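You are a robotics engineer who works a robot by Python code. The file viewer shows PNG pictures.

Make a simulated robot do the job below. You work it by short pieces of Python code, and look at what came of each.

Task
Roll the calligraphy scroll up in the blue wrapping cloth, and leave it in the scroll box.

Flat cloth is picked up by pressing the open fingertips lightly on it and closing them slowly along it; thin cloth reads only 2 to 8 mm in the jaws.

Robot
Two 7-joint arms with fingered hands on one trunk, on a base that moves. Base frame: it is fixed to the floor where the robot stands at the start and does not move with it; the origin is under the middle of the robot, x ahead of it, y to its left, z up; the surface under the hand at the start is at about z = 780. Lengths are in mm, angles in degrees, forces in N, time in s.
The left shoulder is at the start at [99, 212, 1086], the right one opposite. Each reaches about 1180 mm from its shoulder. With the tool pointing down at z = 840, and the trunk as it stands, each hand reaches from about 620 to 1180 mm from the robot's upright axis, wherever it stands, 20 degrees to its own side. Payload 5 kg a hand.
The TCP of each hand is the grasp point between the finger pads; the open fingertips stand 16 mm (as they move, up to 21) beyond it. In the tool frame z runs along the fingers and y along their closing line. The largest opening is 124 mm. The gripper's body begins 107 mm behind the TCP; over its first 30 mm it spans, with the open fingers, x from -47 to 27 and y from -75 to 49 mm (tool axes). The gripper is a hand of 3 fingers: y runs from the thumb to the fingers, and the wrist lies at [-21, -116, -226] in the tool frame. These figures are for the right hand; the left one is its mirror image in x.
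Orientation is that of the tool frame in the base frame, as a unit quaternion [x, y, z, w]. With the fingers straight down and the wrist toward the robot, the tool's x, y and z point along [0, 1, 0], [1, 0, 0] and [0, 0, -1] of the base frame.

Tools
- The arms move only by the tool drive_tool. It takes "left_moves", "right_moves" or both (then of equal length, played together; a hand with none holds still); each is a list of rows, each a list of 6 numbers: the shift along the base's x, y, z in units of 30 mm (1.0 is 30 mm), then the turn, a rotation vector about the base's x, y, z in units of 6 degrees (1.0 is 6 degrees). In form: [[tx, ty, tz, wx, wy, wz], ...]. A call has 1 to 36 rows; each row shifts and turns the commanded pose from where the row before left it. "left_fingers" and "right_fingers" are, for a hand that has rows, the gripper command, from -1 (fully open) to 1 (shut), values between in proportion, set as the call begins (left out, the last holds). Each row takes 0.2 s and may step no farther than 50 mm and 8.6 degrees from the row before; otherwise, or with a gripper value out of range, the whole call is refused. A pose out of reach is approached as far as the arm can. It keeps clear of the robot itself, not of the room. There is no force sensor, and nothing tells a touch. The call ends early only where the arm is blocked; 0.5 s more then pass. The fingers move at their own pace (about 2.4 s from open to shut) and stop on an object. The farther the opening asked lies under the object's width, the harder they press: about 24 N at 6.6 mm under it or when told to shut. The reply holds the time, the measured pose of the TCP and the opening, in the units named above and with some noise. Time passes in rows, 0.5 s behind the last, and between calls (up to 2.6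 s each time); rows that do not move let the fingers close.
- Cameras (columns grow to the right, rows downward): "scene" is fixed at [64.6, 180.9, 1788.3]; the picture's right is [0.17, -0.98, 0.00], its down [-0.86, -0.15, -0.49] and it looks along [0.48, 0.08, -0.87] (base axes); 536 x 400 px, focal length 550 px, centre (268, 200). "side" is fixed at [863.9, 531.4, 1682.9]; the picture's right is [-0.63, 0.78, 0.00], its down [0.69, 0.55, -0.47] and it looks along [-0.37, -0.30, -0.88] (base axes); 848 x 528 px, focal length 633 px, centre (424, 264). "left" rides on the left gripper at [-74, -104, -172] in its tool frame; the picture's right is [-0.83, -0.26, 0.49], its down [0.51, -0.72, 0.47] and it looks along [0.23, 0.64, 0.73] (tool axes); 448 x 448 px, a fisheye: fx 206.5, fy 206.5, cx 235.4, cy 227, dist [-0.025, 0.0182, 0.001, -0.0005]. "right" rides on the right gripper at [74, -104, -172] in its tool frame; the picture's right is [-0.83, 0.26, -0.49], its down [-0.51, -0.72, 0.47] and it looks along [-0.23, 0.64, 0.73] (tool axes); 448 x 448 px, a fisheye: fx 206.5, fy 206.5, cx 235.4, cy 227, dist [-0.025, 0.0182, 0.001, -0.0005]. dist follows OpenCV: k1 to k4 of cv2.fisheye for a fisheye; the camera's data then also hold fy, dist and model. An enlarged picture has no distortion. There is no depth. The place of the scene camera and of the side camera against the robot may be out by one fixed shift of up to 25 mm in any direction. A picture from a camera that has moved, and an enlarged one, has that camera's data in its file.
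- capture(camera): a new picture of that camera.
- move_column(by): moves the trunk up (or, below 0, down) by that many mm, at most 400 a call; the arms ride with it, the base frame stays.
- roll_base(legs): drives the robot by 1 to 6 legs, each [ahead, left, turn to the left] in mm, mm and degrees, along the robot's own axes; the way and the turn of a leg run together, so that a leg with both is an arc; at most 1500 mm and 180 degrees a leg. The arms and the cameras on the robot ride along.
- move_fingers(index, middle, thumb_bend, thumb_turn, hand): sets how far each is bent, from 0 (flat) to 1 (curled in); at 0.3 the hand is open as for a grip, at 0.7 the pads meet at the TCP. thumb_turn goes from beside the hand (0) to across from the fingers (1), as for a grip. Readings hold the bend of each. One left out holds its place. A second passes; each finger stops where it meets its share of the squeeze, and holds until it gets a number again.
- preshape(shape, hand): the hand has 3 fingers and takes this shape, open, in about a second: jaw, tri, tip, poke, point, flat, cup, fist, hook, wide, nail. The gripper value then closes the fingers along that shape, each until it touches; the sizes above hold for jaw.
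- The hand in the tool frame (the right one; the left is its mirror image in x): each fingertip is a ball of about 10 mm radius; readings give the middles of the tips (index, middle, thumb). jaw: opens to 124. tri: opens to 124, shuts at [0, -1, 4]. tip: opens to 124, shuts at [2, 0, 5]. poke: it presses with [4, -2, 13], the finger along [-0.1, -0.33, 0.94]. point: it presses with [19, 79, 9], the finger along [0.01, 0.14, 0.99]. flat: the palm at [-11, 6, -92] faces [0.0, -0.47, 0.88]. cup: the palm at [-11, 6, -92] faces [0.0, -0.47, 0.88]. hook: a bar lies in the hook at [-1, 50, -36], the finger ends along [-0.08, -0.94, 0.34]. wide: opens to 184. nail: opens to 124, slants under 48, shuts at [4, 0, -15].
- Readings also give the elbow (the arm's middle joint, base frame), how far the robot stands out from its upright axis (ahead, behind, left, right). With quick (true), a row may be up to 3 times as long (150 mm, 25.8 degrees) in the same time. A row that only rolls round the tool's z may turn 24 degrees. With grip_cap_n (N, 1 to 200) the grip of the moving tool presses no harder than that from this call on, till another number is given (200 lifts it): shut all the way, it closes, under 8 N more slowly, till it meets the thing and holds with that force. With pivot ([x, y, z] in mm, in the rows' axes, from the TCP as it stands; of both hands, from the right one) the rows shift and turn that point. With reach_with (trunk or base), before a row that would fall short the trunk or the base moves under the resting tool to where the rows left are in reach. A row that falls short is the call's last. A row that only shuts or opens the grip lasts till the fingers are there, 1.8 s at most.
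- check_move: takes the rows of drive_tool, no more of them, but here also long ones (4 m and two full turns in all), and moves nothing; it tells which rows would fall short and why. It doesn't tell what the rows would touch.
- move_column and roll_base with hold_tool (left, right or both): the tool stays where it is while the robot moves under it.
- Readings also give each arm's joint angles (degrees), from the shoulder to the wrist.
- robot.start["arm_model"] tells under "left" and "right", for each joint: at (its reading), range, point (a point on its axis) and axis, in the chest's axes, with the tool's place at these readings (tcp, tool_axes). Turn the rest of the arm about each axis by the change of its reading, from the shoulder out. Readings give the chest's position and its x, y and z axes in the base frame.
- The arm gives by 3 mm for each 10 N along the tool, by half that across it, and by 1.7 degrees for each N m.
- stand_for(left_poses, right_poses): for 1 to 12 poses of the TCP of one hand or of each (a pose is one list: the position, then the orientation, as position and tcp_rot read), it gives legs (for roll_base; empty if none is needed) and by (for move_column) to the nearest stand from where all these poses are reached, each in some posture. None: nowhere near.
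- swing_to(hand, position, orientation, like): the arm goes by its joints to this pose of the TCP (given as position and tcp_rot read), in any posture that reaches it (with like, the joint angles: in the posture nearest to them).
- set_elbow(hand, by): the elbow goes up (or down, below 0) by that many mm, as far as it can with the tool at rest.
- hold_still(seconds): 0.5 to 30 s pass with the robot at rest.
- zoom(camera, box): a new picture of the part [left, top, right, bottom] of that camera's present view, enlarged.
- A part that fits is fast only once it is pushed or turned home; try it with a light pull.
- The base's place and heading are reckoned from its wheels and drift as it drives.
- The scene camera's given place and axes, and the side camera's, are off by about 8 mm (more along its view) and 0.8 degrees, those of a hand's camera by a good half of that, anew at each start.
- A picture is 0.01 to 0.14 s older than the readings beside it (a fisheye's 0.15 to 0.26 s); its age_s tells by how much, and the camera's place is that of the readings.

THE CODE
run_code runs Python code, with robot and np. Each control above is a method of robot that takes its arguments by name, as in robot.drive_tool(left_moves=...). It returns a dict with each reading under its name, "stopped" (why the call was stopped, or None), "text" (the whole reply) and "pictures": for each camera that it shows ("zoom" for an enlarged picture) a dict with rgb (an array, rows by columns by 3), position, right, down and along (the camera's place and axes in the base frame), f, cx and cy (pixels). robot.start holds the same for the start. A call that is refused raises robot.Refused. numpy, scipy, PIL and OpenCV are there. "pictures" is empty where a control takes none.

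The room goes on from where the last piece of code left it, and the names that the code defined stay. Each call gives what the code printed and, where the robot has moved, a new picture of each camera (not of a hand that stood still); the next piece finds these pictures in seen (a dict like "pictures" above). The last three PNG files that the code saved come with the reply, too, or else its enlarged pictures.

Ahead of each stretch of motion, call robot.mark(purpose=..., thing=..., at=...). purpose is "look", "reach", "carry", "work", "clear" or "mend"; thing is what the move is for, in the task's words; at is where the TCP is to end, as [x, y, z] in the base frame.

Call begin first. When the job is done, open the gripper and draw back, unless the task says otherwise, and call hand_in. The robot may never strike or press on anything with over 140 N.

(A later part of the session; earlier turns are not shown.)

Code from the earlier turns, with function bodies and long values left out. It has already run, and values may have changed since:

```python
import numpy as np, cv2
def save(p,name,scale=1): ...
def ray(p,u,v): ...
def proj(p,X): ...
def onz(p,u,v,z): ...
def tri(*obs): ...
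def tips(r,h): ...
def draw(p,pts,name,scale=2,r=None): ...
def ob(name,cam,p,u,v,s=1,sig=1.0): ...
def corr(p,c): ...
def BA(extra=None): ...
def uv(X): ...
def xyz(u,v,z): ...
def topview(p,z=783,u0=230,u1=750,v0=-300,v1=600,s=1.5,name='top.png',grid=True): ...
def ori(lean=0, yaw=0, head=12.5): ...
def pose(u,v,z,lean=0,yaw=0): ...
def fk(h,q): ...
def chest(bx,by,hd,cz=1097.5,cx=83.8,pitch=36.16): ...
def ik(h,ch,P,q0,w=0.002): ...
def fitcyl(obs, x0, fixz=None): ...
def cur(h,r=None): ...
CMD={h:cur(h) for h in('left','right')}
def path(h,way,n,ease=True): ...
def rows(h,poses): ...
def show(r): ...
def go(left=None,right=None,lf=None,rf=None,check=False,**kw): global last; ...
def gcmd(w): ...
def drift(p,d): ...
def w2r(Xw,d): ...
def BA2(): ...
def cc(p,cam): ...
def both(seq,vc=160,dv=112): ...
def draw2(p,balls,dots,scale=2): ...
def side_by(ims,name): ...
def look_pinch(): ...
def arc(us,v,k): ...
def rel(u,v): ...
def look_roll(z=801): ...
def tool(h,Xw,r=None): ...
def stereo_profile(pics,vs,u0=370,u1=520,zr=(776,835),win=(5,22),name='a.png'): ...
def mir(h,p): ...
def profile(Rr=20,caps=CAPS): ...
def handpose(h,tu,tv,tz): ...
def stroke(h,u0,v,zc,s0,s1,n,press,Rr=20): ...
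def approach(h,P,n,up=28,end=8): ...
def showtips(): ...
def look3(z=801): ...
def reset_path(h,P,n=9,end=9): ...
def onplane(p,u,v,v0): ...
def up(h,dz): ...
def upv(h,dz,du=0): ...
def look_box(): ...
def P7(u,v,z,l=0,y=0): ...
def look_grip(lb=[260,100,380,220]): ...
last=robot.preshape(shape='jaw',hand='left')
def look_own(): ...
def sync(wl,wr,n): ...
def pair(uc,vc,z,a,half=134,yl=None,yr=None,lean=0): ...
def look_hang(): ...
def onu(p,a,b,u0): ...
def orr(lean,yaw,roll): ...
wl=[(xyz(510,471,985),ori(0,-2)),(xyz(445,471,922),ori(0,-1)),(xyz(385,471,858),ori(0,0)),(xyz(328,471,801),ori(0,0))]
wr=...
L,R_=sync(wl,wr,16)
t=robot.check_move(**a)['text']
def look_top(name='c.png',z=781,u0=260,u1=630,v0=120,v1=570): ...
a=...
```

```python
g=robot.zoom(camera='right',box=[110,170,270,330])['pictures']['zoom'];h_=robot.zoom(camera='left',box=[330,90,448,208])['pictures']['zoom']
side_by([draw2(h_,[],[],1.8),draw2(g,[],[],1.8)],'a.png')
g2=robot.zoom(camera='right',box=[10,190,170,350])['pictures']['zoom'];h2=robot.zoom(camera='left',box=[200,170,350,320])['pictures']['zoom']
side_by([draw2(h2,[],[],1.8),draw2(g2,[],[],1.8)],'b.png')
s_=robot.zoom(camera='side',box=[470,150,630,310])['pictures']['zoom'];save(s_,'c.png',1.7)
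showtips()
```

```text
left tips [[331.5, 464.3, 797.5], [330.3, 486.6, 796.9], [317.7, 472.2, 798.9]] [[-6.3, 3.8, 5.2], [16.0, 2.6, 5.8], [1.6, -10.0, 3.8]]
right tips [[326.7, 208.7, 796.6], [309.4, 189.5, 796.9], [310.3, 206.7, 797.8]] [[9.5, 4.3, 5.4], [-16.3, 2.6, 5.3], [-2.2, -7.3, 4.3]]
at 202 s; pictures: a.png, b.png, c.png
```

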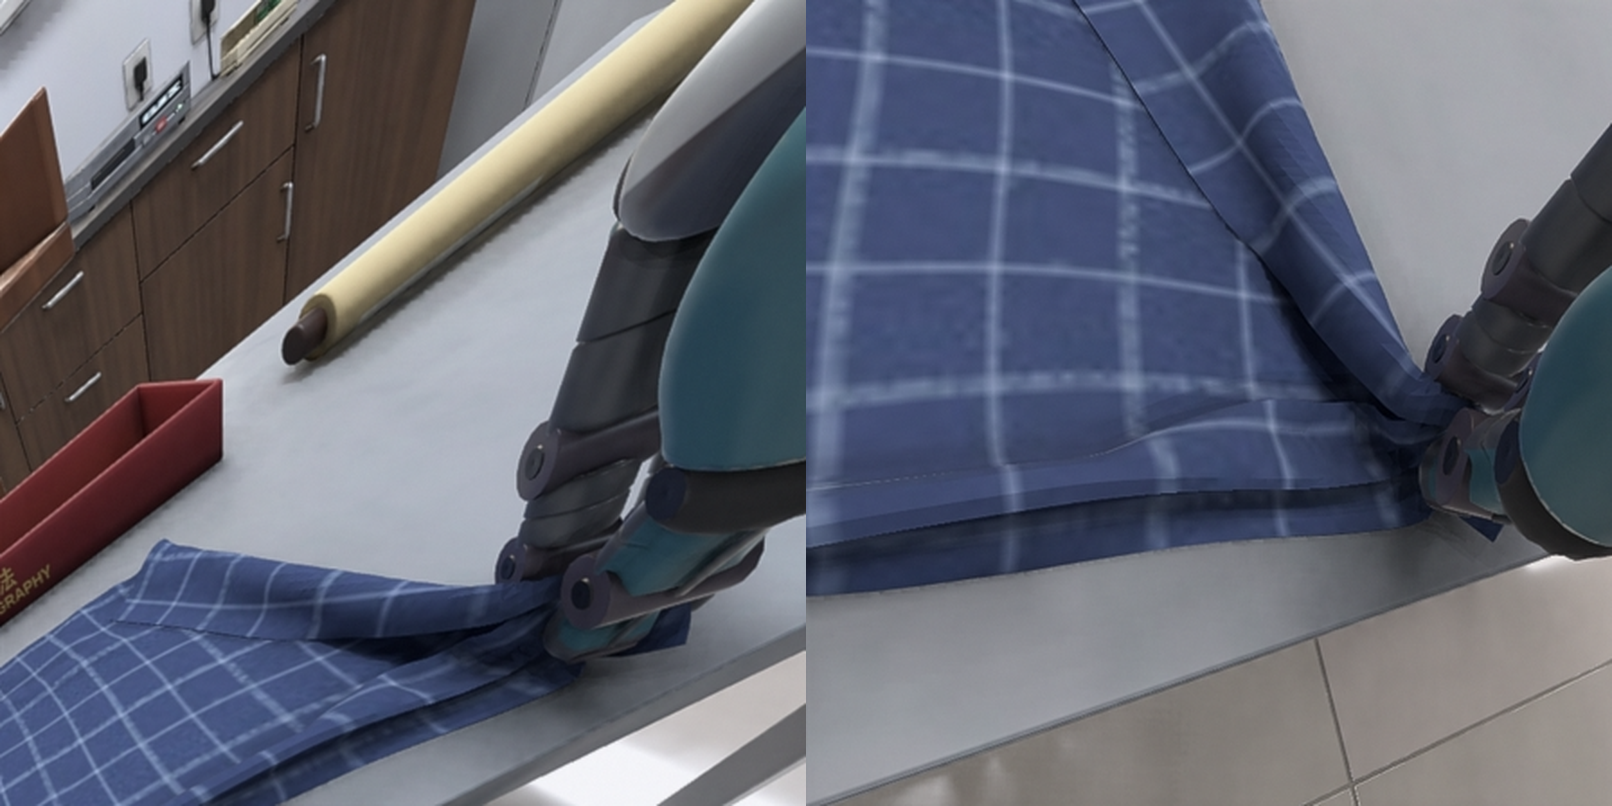

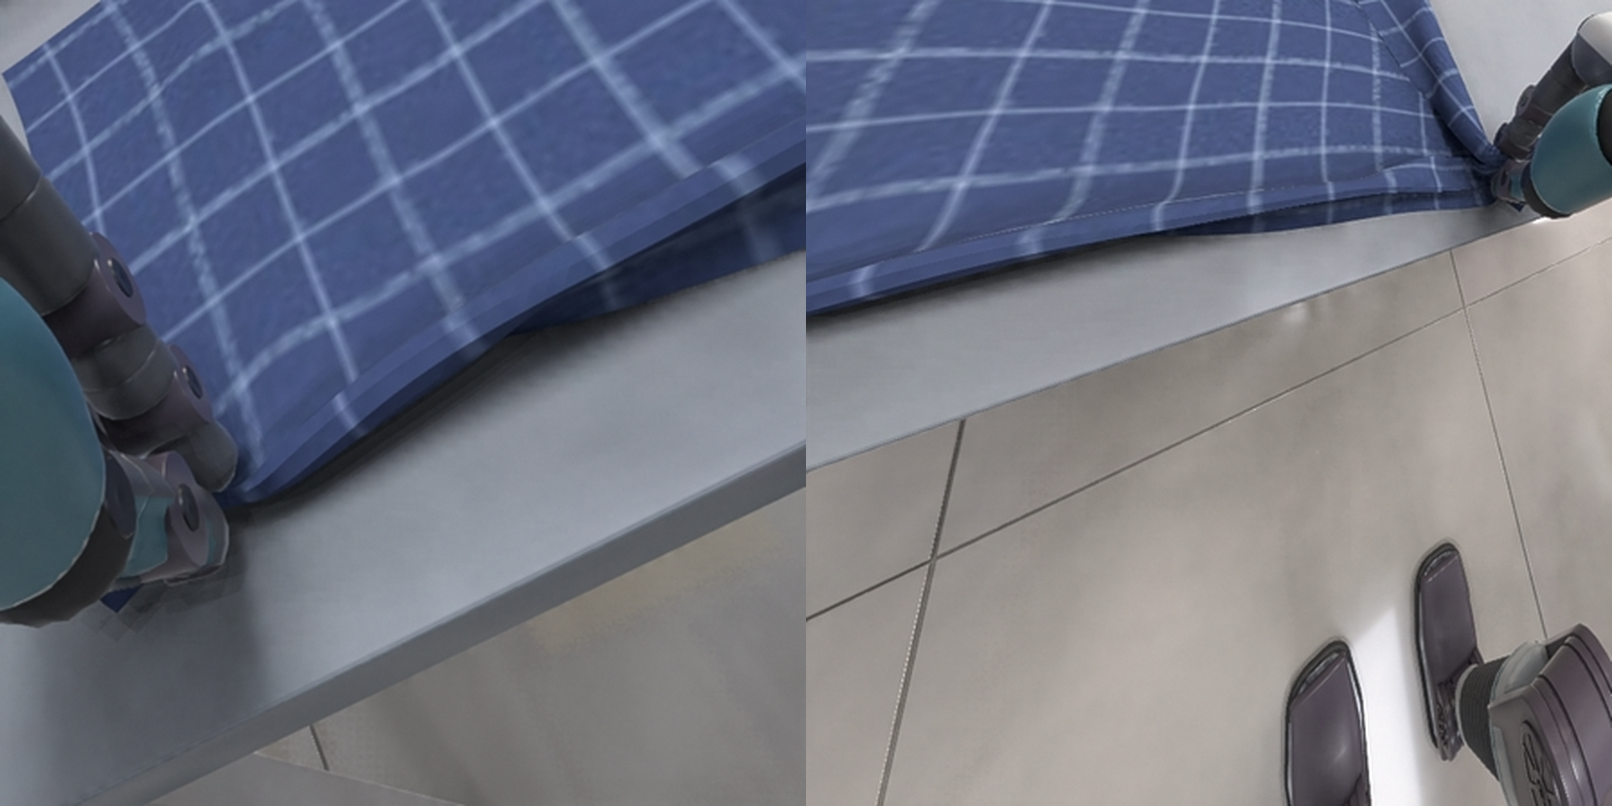

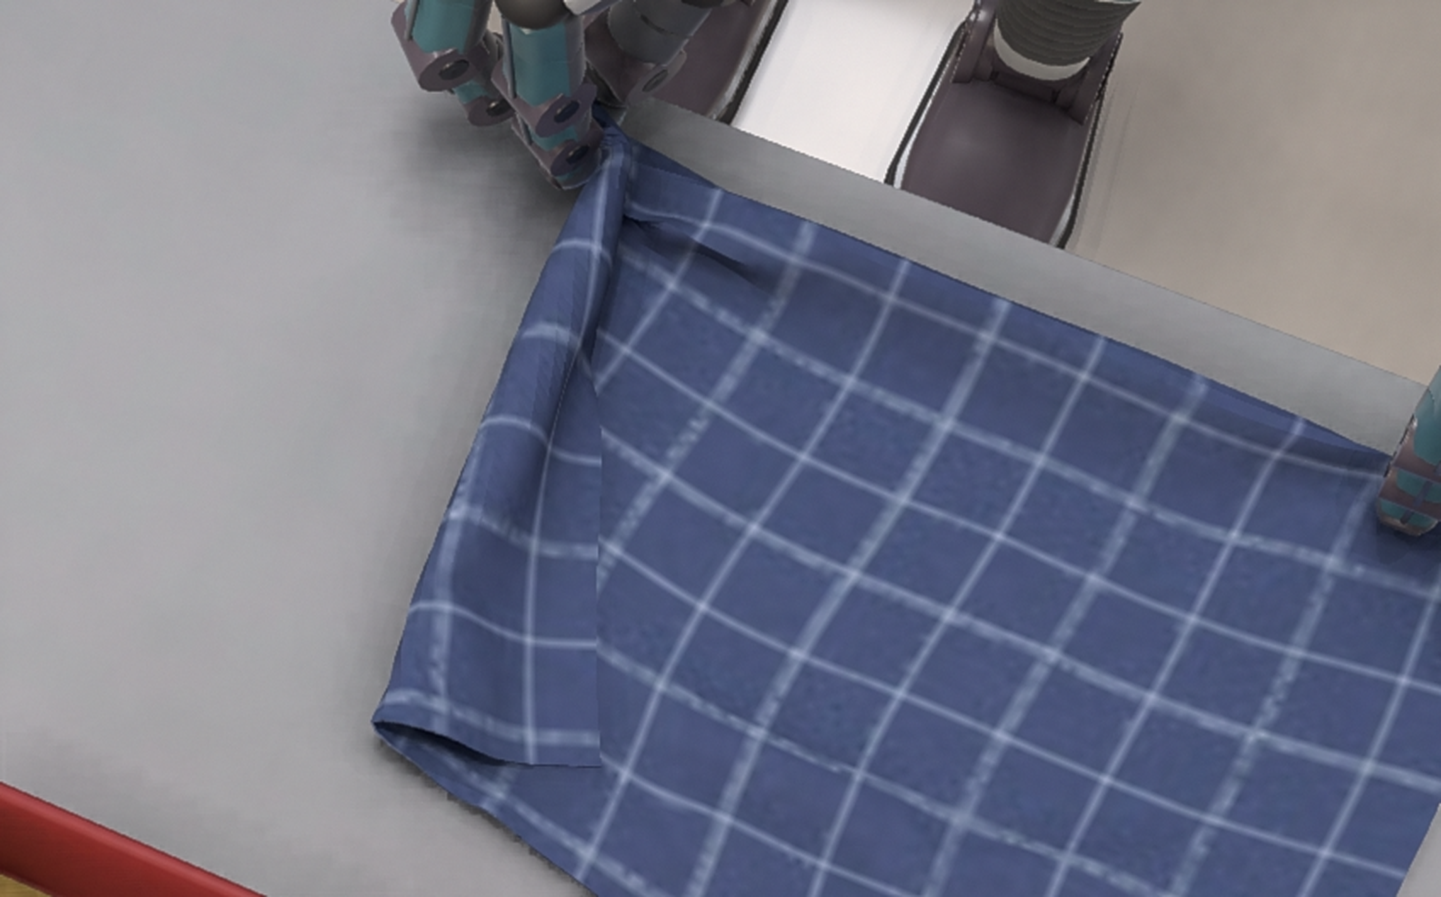

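```python
p0,R0=CMD['right']
P=[(p0,R0)]*4+path('right',[(xyz(318,199,822),ori(2,-38)),(xyz(390,205,858),ori(8,-38)),(xyz(470,225,858),ori(14,-38))],10)
t=robot.check_move(right_moves=rows('right',P))['text'];print(t)
if t.startswith('every row'):
    robot.mark(purpose='mend',thing='blue wrapping cloth',at=[float(x) for x in P[-1][0]])
    go(right=P,rf=gcmd(42));showtips()
    a,b=look_top();save(a,'a.png',1.6)
    g=robot.zoom(camera='right',box=[110,200,310,400])['pictures']['zoom'];h_=robot.zoom(camera='left',box=[270,60,410,200])['pictures']['zoom']
    side_by([draw2(h_,[],[],1.8),draw2(g,[],[],1.8)],'b.png')
```

```text
every row is in reach
right fingertips at the last pose, as now bent (base frame): [[420.0, 327.0, 855.0], [408.0, 305.0, 854.0], [405.0, 322.0, 853.0]]
t 205.7 stopped None
left uvz [328.2 470.7 802.7] cmd [328. 471. 801.] rot [ 0.   0.2 -0.1] w 0.0 bend [0.7, 0.71, 0.7, 1.0] q [-42.2, 113.0, 68.4, 127.6, 51.4, -63.1, 72.0]
right uvz [471.1 226.3 858.2] cmd [470. 225. 858.] rot [ -5.2 -13.6 -38. ] w 42.9 bend [0.56, 0.56, 0.55, 1.0] q [142.3, 13.8, -114.2, 98.1, 59.2, -95.4, 122.9]
left tips [[331.9, 464.4, 797.5], [330.8, 486.7, 796.9], [318.2, 472.3, 798.9]] [[-6.3, 3.8, 5.2], [16.0, 2.6, 5.8], [1.6, -10.0, 3.8]]
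right tips [[500.1, 213.5, 860.9], [486.0, 194.1, 860.7], [446.8, 244.4, 847.8]] [[7.9, 30.4, 4.9], [-16.1, 31.2, 5.5], [-0.8, -32.0, 2.6]]
at 206 s; pictures: scene, right, side, c.png, a.png, b.png
```

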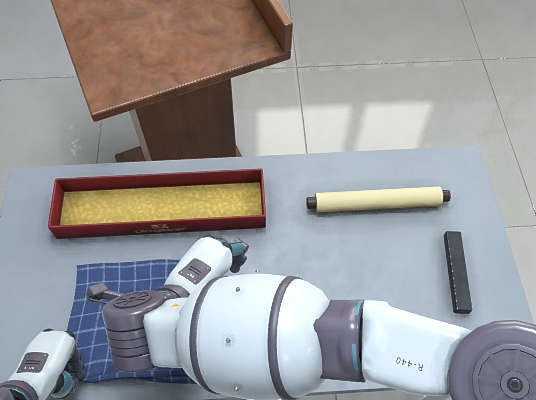

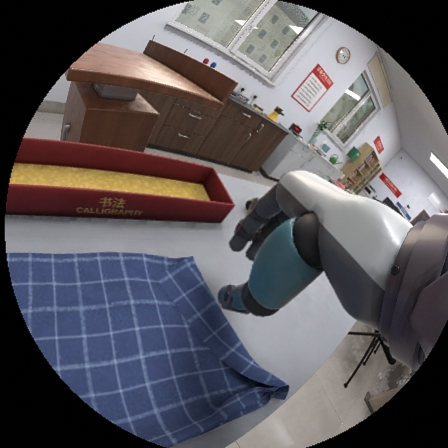

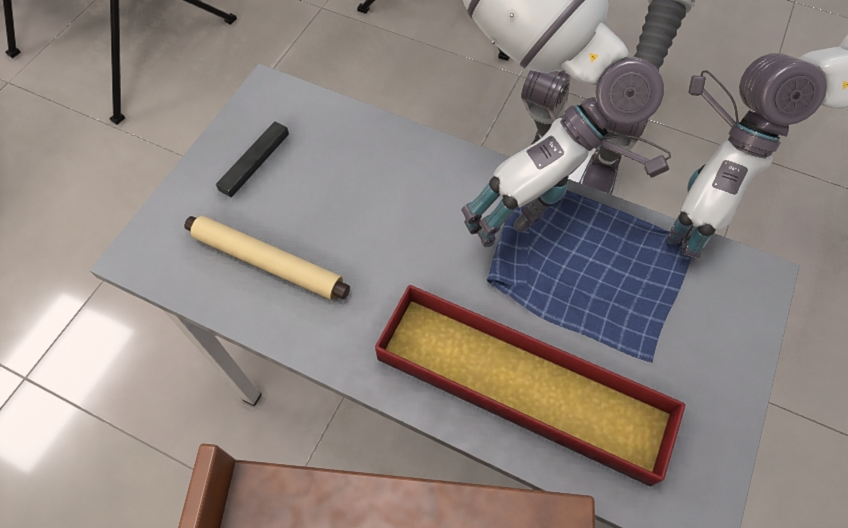

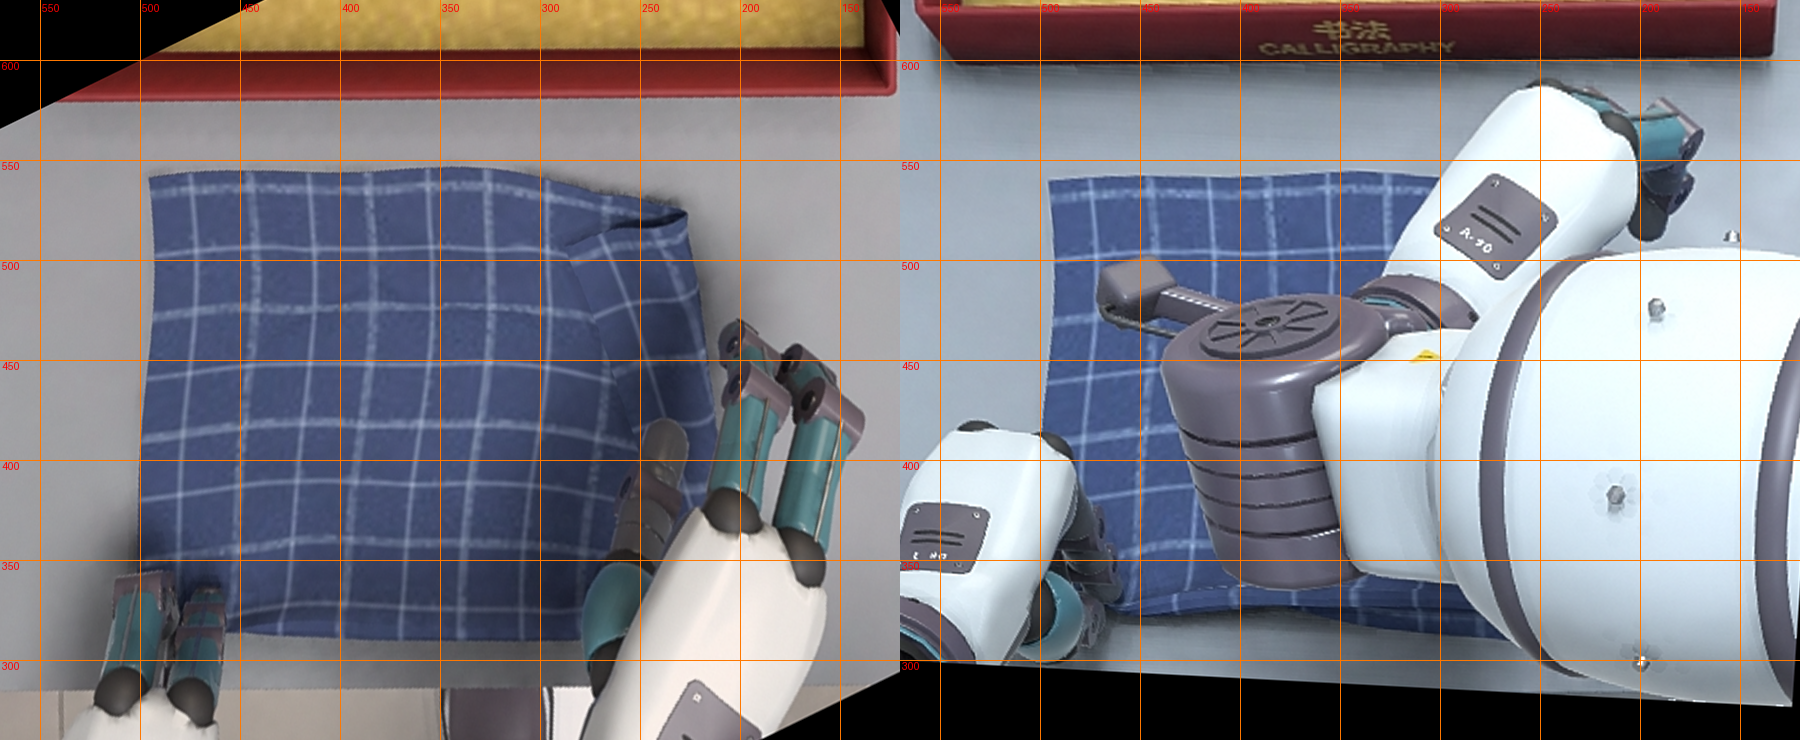

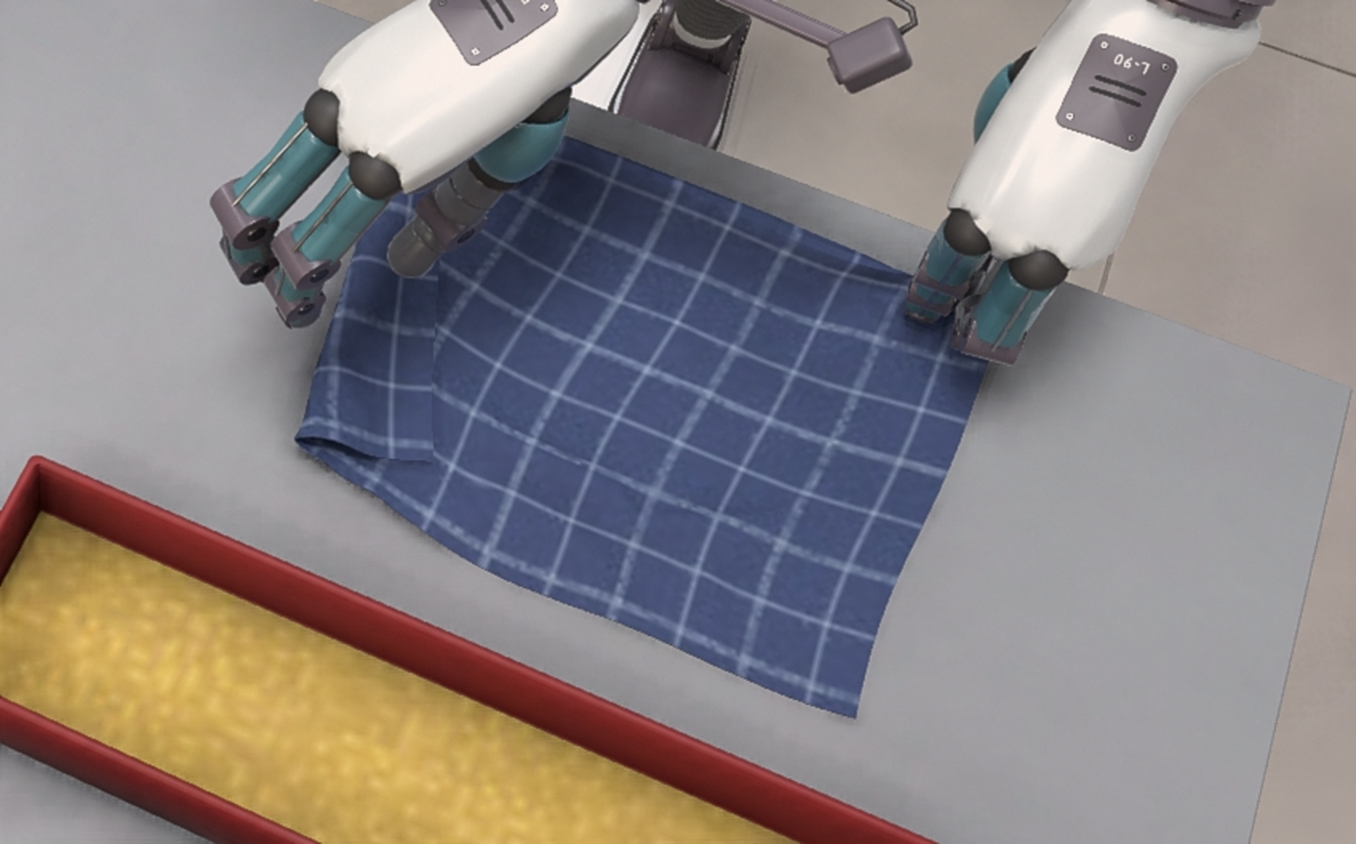

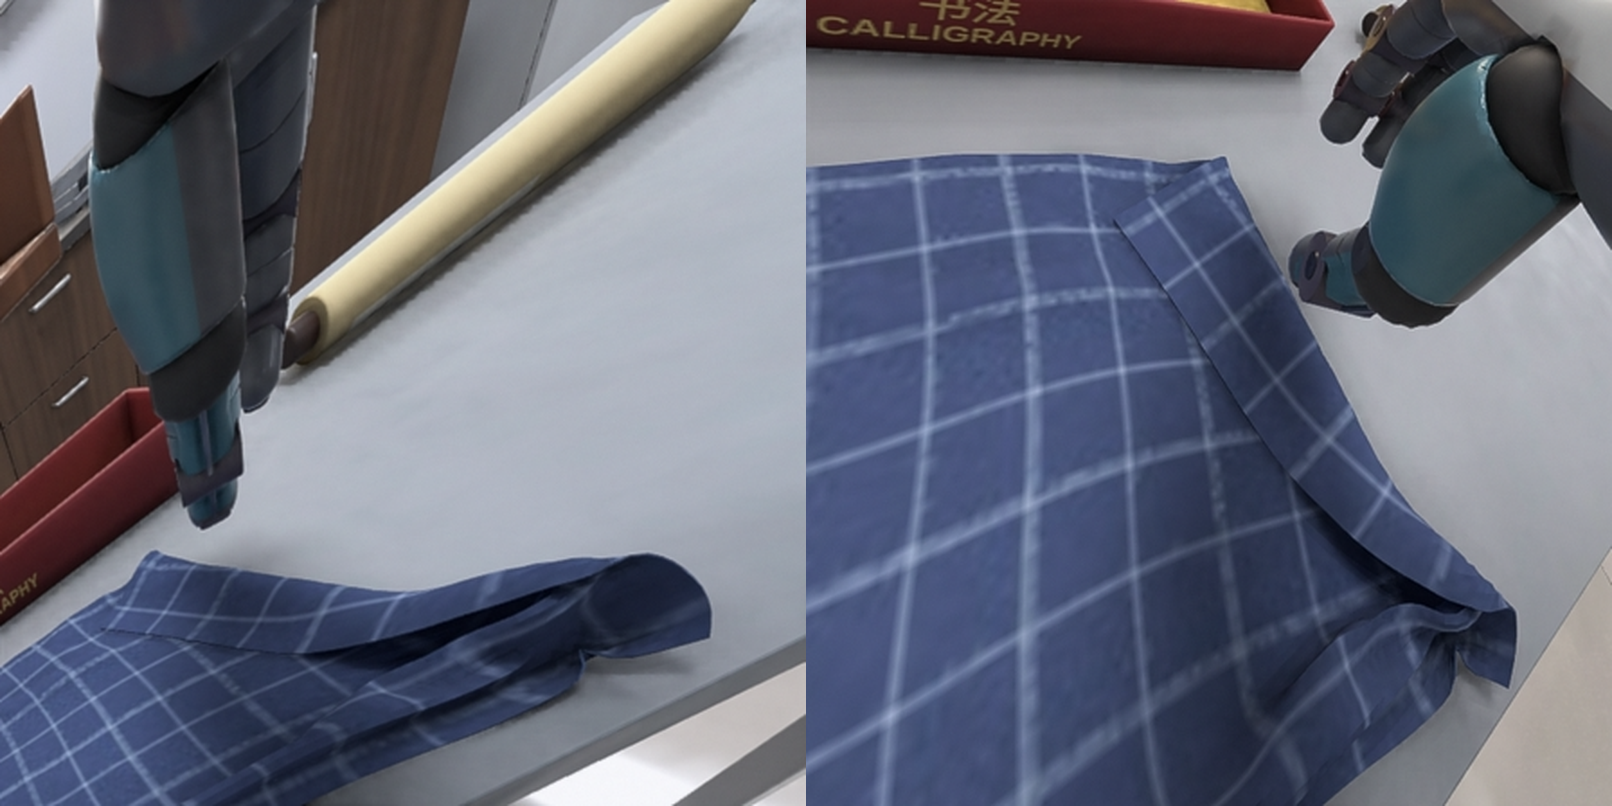

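```python
show(last)
Rs=ori(14,-38)
off=Rs.apply([-0.8,-32.0,2.6])
def th(u,v,z): return xyz(u,v,z)-off
P=path('right',[(th(478,266,822),Rs),(th(486,268,800),Rs),(th(486,268,790.3),Rs)],7)
P+=[(th(486+k*1.2,268-k*7.5,790.3),Rs) for k in [0.4,1.3,2.4,3.6,4.8,6,7]]
print(uv(P[-1][0]))
t=robot.check_move(right_moves=rows('right',P))['text'];print(t)
if t.startswith('every row'):
    robot.mark(purpose='mend',thing='blue wrapping cloth',at=[float(x) for x in P[-1][0]])
    go(right=P);showtips()
    a,b=look_top();save(a,'a.png',1.6)
    g=robot.zoom(camera='right',box=[130,200,310,380])['pictures']['zoom'];h_=robot.zoom(camera='left',box=[270,60,410,200])['pictures']['zoom']
    side_by([draw2(h_,[],[],1.8),draw2(g,[],[],1.8)],'b.png')
```

```text
t 205.7 stopped None
left uvz [328.2 470.7 802.7] cmd [328. 471. 801.] rot [ 0.   0.2 -0.1] w 0.0 bend [0.7, 0.71, 0.7, 1.0] q [-42.2, 113.0, 68.4, 127.6, 51.4, -63.1, 72.0]
right uvz [471.1 226.3 858.2] cmd [470. 225. 858.] rot [ -5.2 -13.6 -38. ] w 42.9 bend [0.56, 0.56, 0.55, 1.0] q [142.3, 13.8, -114.2, 98.1, 59.2, -95.4, 122.9]
[518.9 197.4 800.6]
every row is in reach
right fingertips at the last pose, as now bent (base frame): [[496.0, 299.0, 803.0], [486.0, 277.0, 804.0], [436.0, 319.0, 790.0]]
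t 208.9 stopped None
left uvz [328.9 471.  804.6] cmd [328. 471. 801.] rot [-0.2  0.  -0.1] w 0.0 bend [0.7, 0.71, 0.7, 1.0] q [-42.1, 112.9, 68.5, 127.6, 51.5, -63.2, 72.0]
right uvz [518.8 198.9 804.4] cmd [518.9 197.4 800.6] rot [ -4.4 -13.2 -37.8] w 41.7 bend [0.56, 0.56, 0.56, 1.0] q [138.4, 14.5, -117.4, 91.6, 55.4, -88.7, 120.7]
left tips [[332.7, 464.7, 799.4], [331.6, 487.0, 798.8], [318.9, 472.6, 800.8]] [[-6.3, 3.8, 5.2], [16.0, 2.6, 5.8], [1.6, -10.0, 3.8]]
right tips [[547.8, 186.3, 806.8], [533.8, 166.8, 806.4], [494.1, 218.5, 792.8]] [[7.9, 30.4, 4.9], [-16.1, 31.2, 5.5], [0.2, -33.3, 3.9]]
at 211 s; pictures: scene, right, side, c.png, a.png, b.png
```

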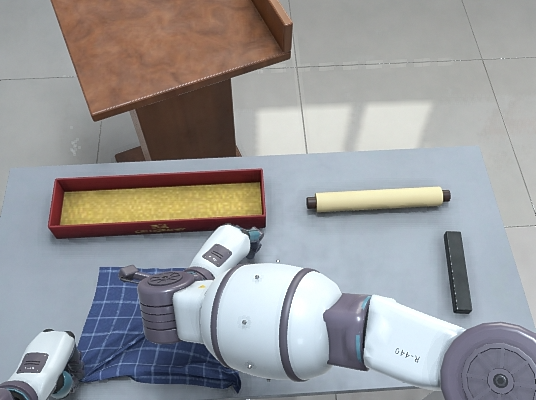

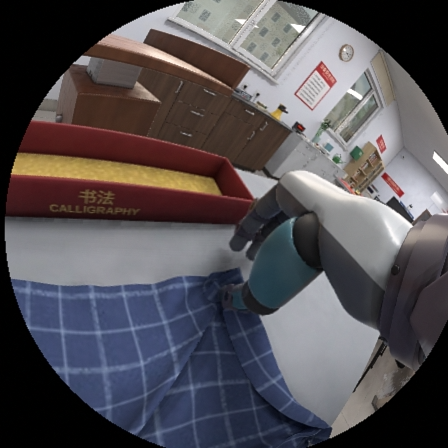

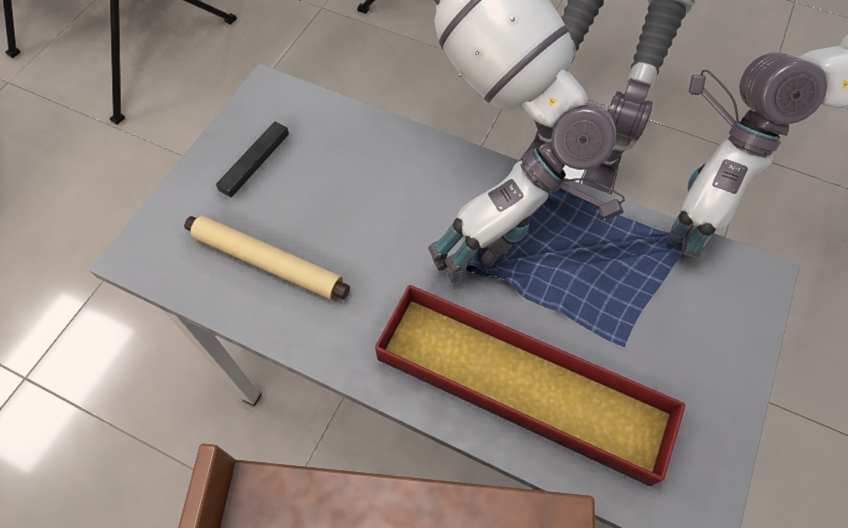

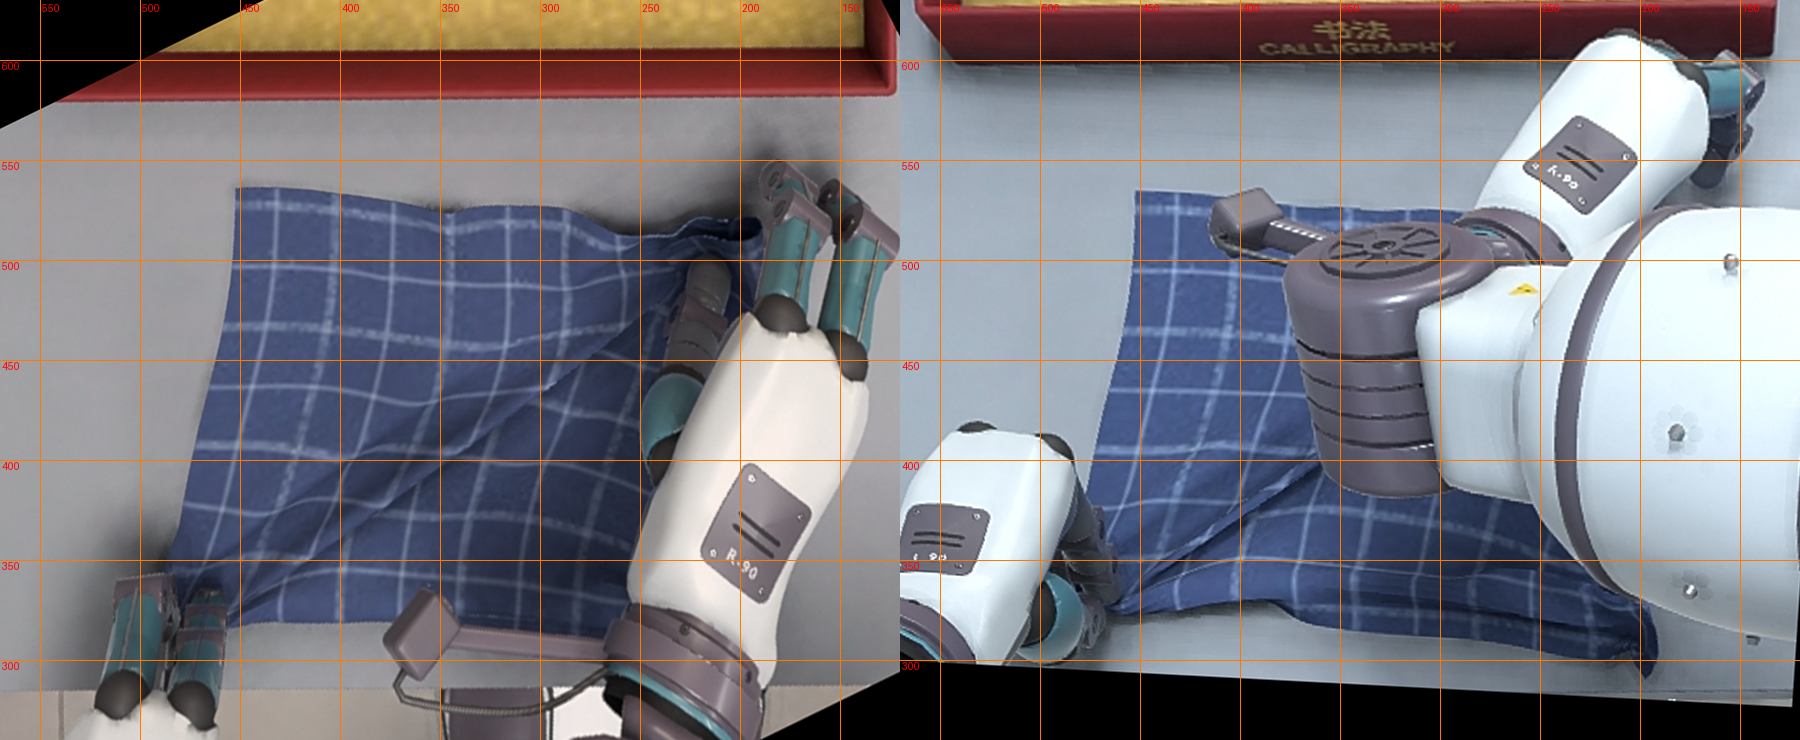

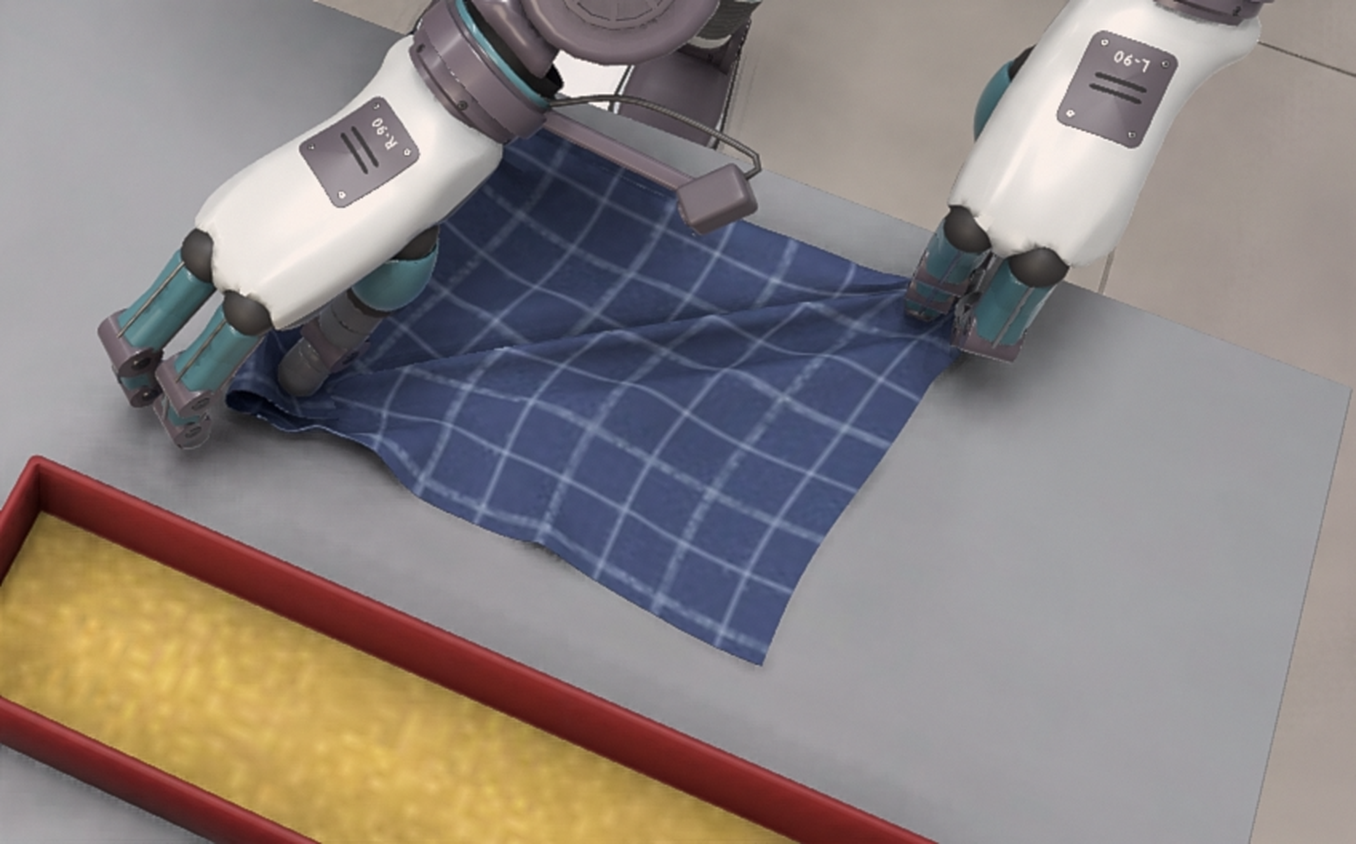

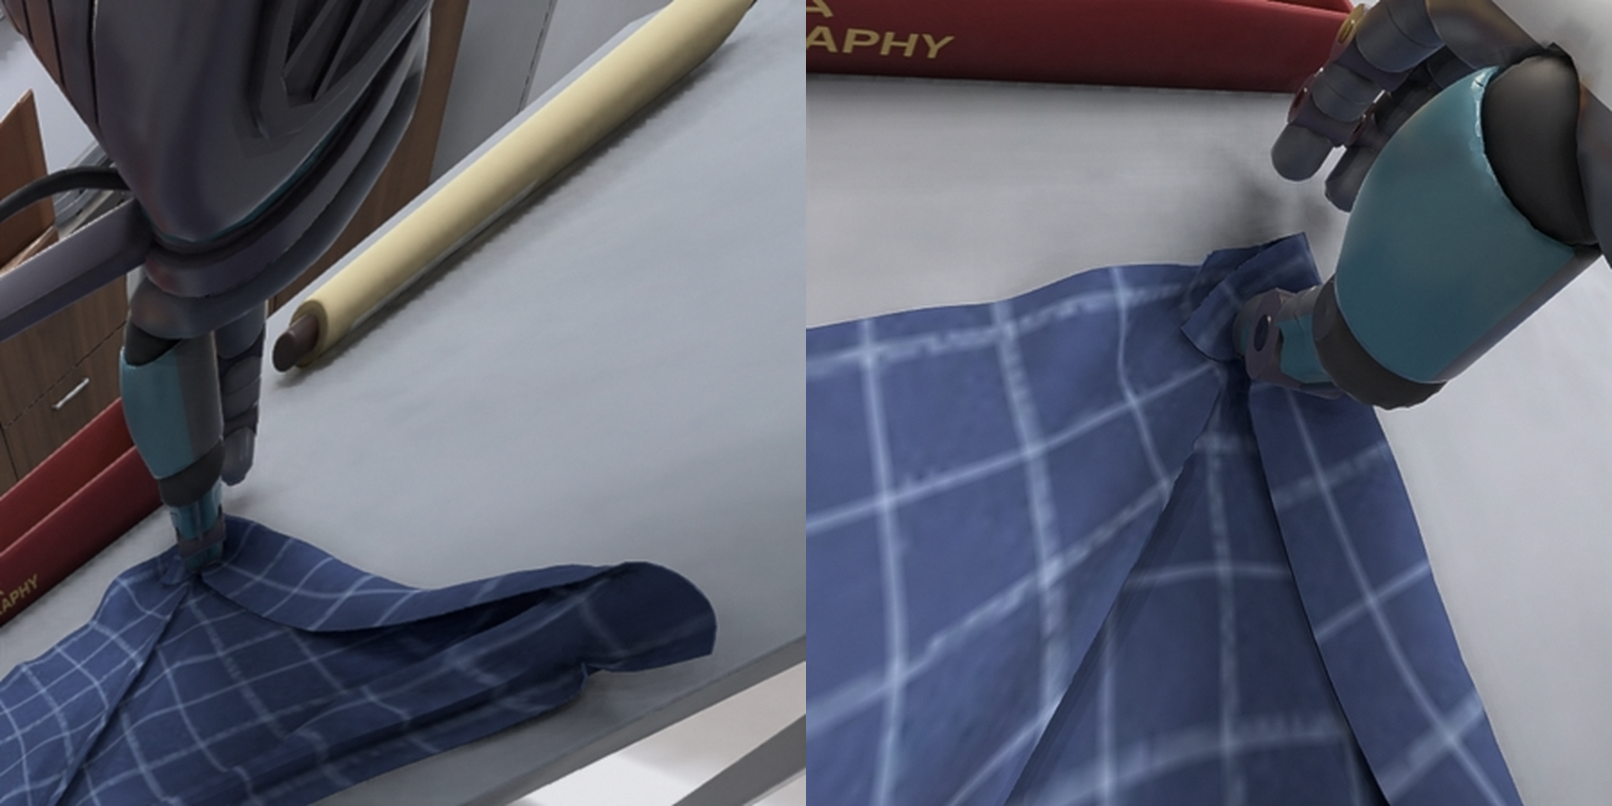

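```python
P=[(th(494.4+k*1.6,215.5-k*7.5,790.3),Rs) for k in [0.5,1.4,2.4,3.4,4.3,5]]
robot.mark(purpose='mend',thing='blue wrapping cloth',at=[float(x) for x in P[-1][0]])
go(right=P);showtips()
a,b=look_top(v0=90,v1=540);save(a,'a.png',1.6)
g=robot.zoom(camera='right',box=[130,200,310,380])['pictures']['zoom'];h_=robot.zoom(camera='left',box=[270,60,410,200])['pictures']['zoom']
side_by([draw2(h_,[],[],1.8),draw2(g,[],[],1.8)],'b.png')
```

```text
t 212.9 stopped None
left uvz [328.9 471.2 804.5] cmd [328. 471. 801.] rot [-0.2  0.  -0.1] w 0.0 bend [0.7, 0.72, 0.7, 1.0] q [-42.1, 112.9, 68.5, 127.6, 51.5, -63.1, 72.0]
right uvz [528.5 161.7 804.2] cmd [526.9 159.9 800.6] rot [ -4.5 -13.2 -37.9] w 41.6 bend [0.56, 0.56, 0.56, 1.0] q [138.9, 17.9, -118.4, 92.7, 54.2, -86.8, 119.4]
left tips [[332.7, 464.9, 799.3], [331.0, 487.0, 800.6], [318.9, 472.8, 800.7]] [[-6.3, 3.8, 5.2], [15.8, 2.1, 3.9], [1.6, -10.0, 3.8]]
right tips [[557.6, 149.0, 806.7], [543.5, 129.6, 806.3], [505.0, 180.3, 792.5]] [[7.9, 30.4, 4.9], [-16.1, 31.2, 5.5], [0.1, -31.9, 4.2]]
at 215 s; pictures: scene, right, side, c.png, a.png, b.png
```

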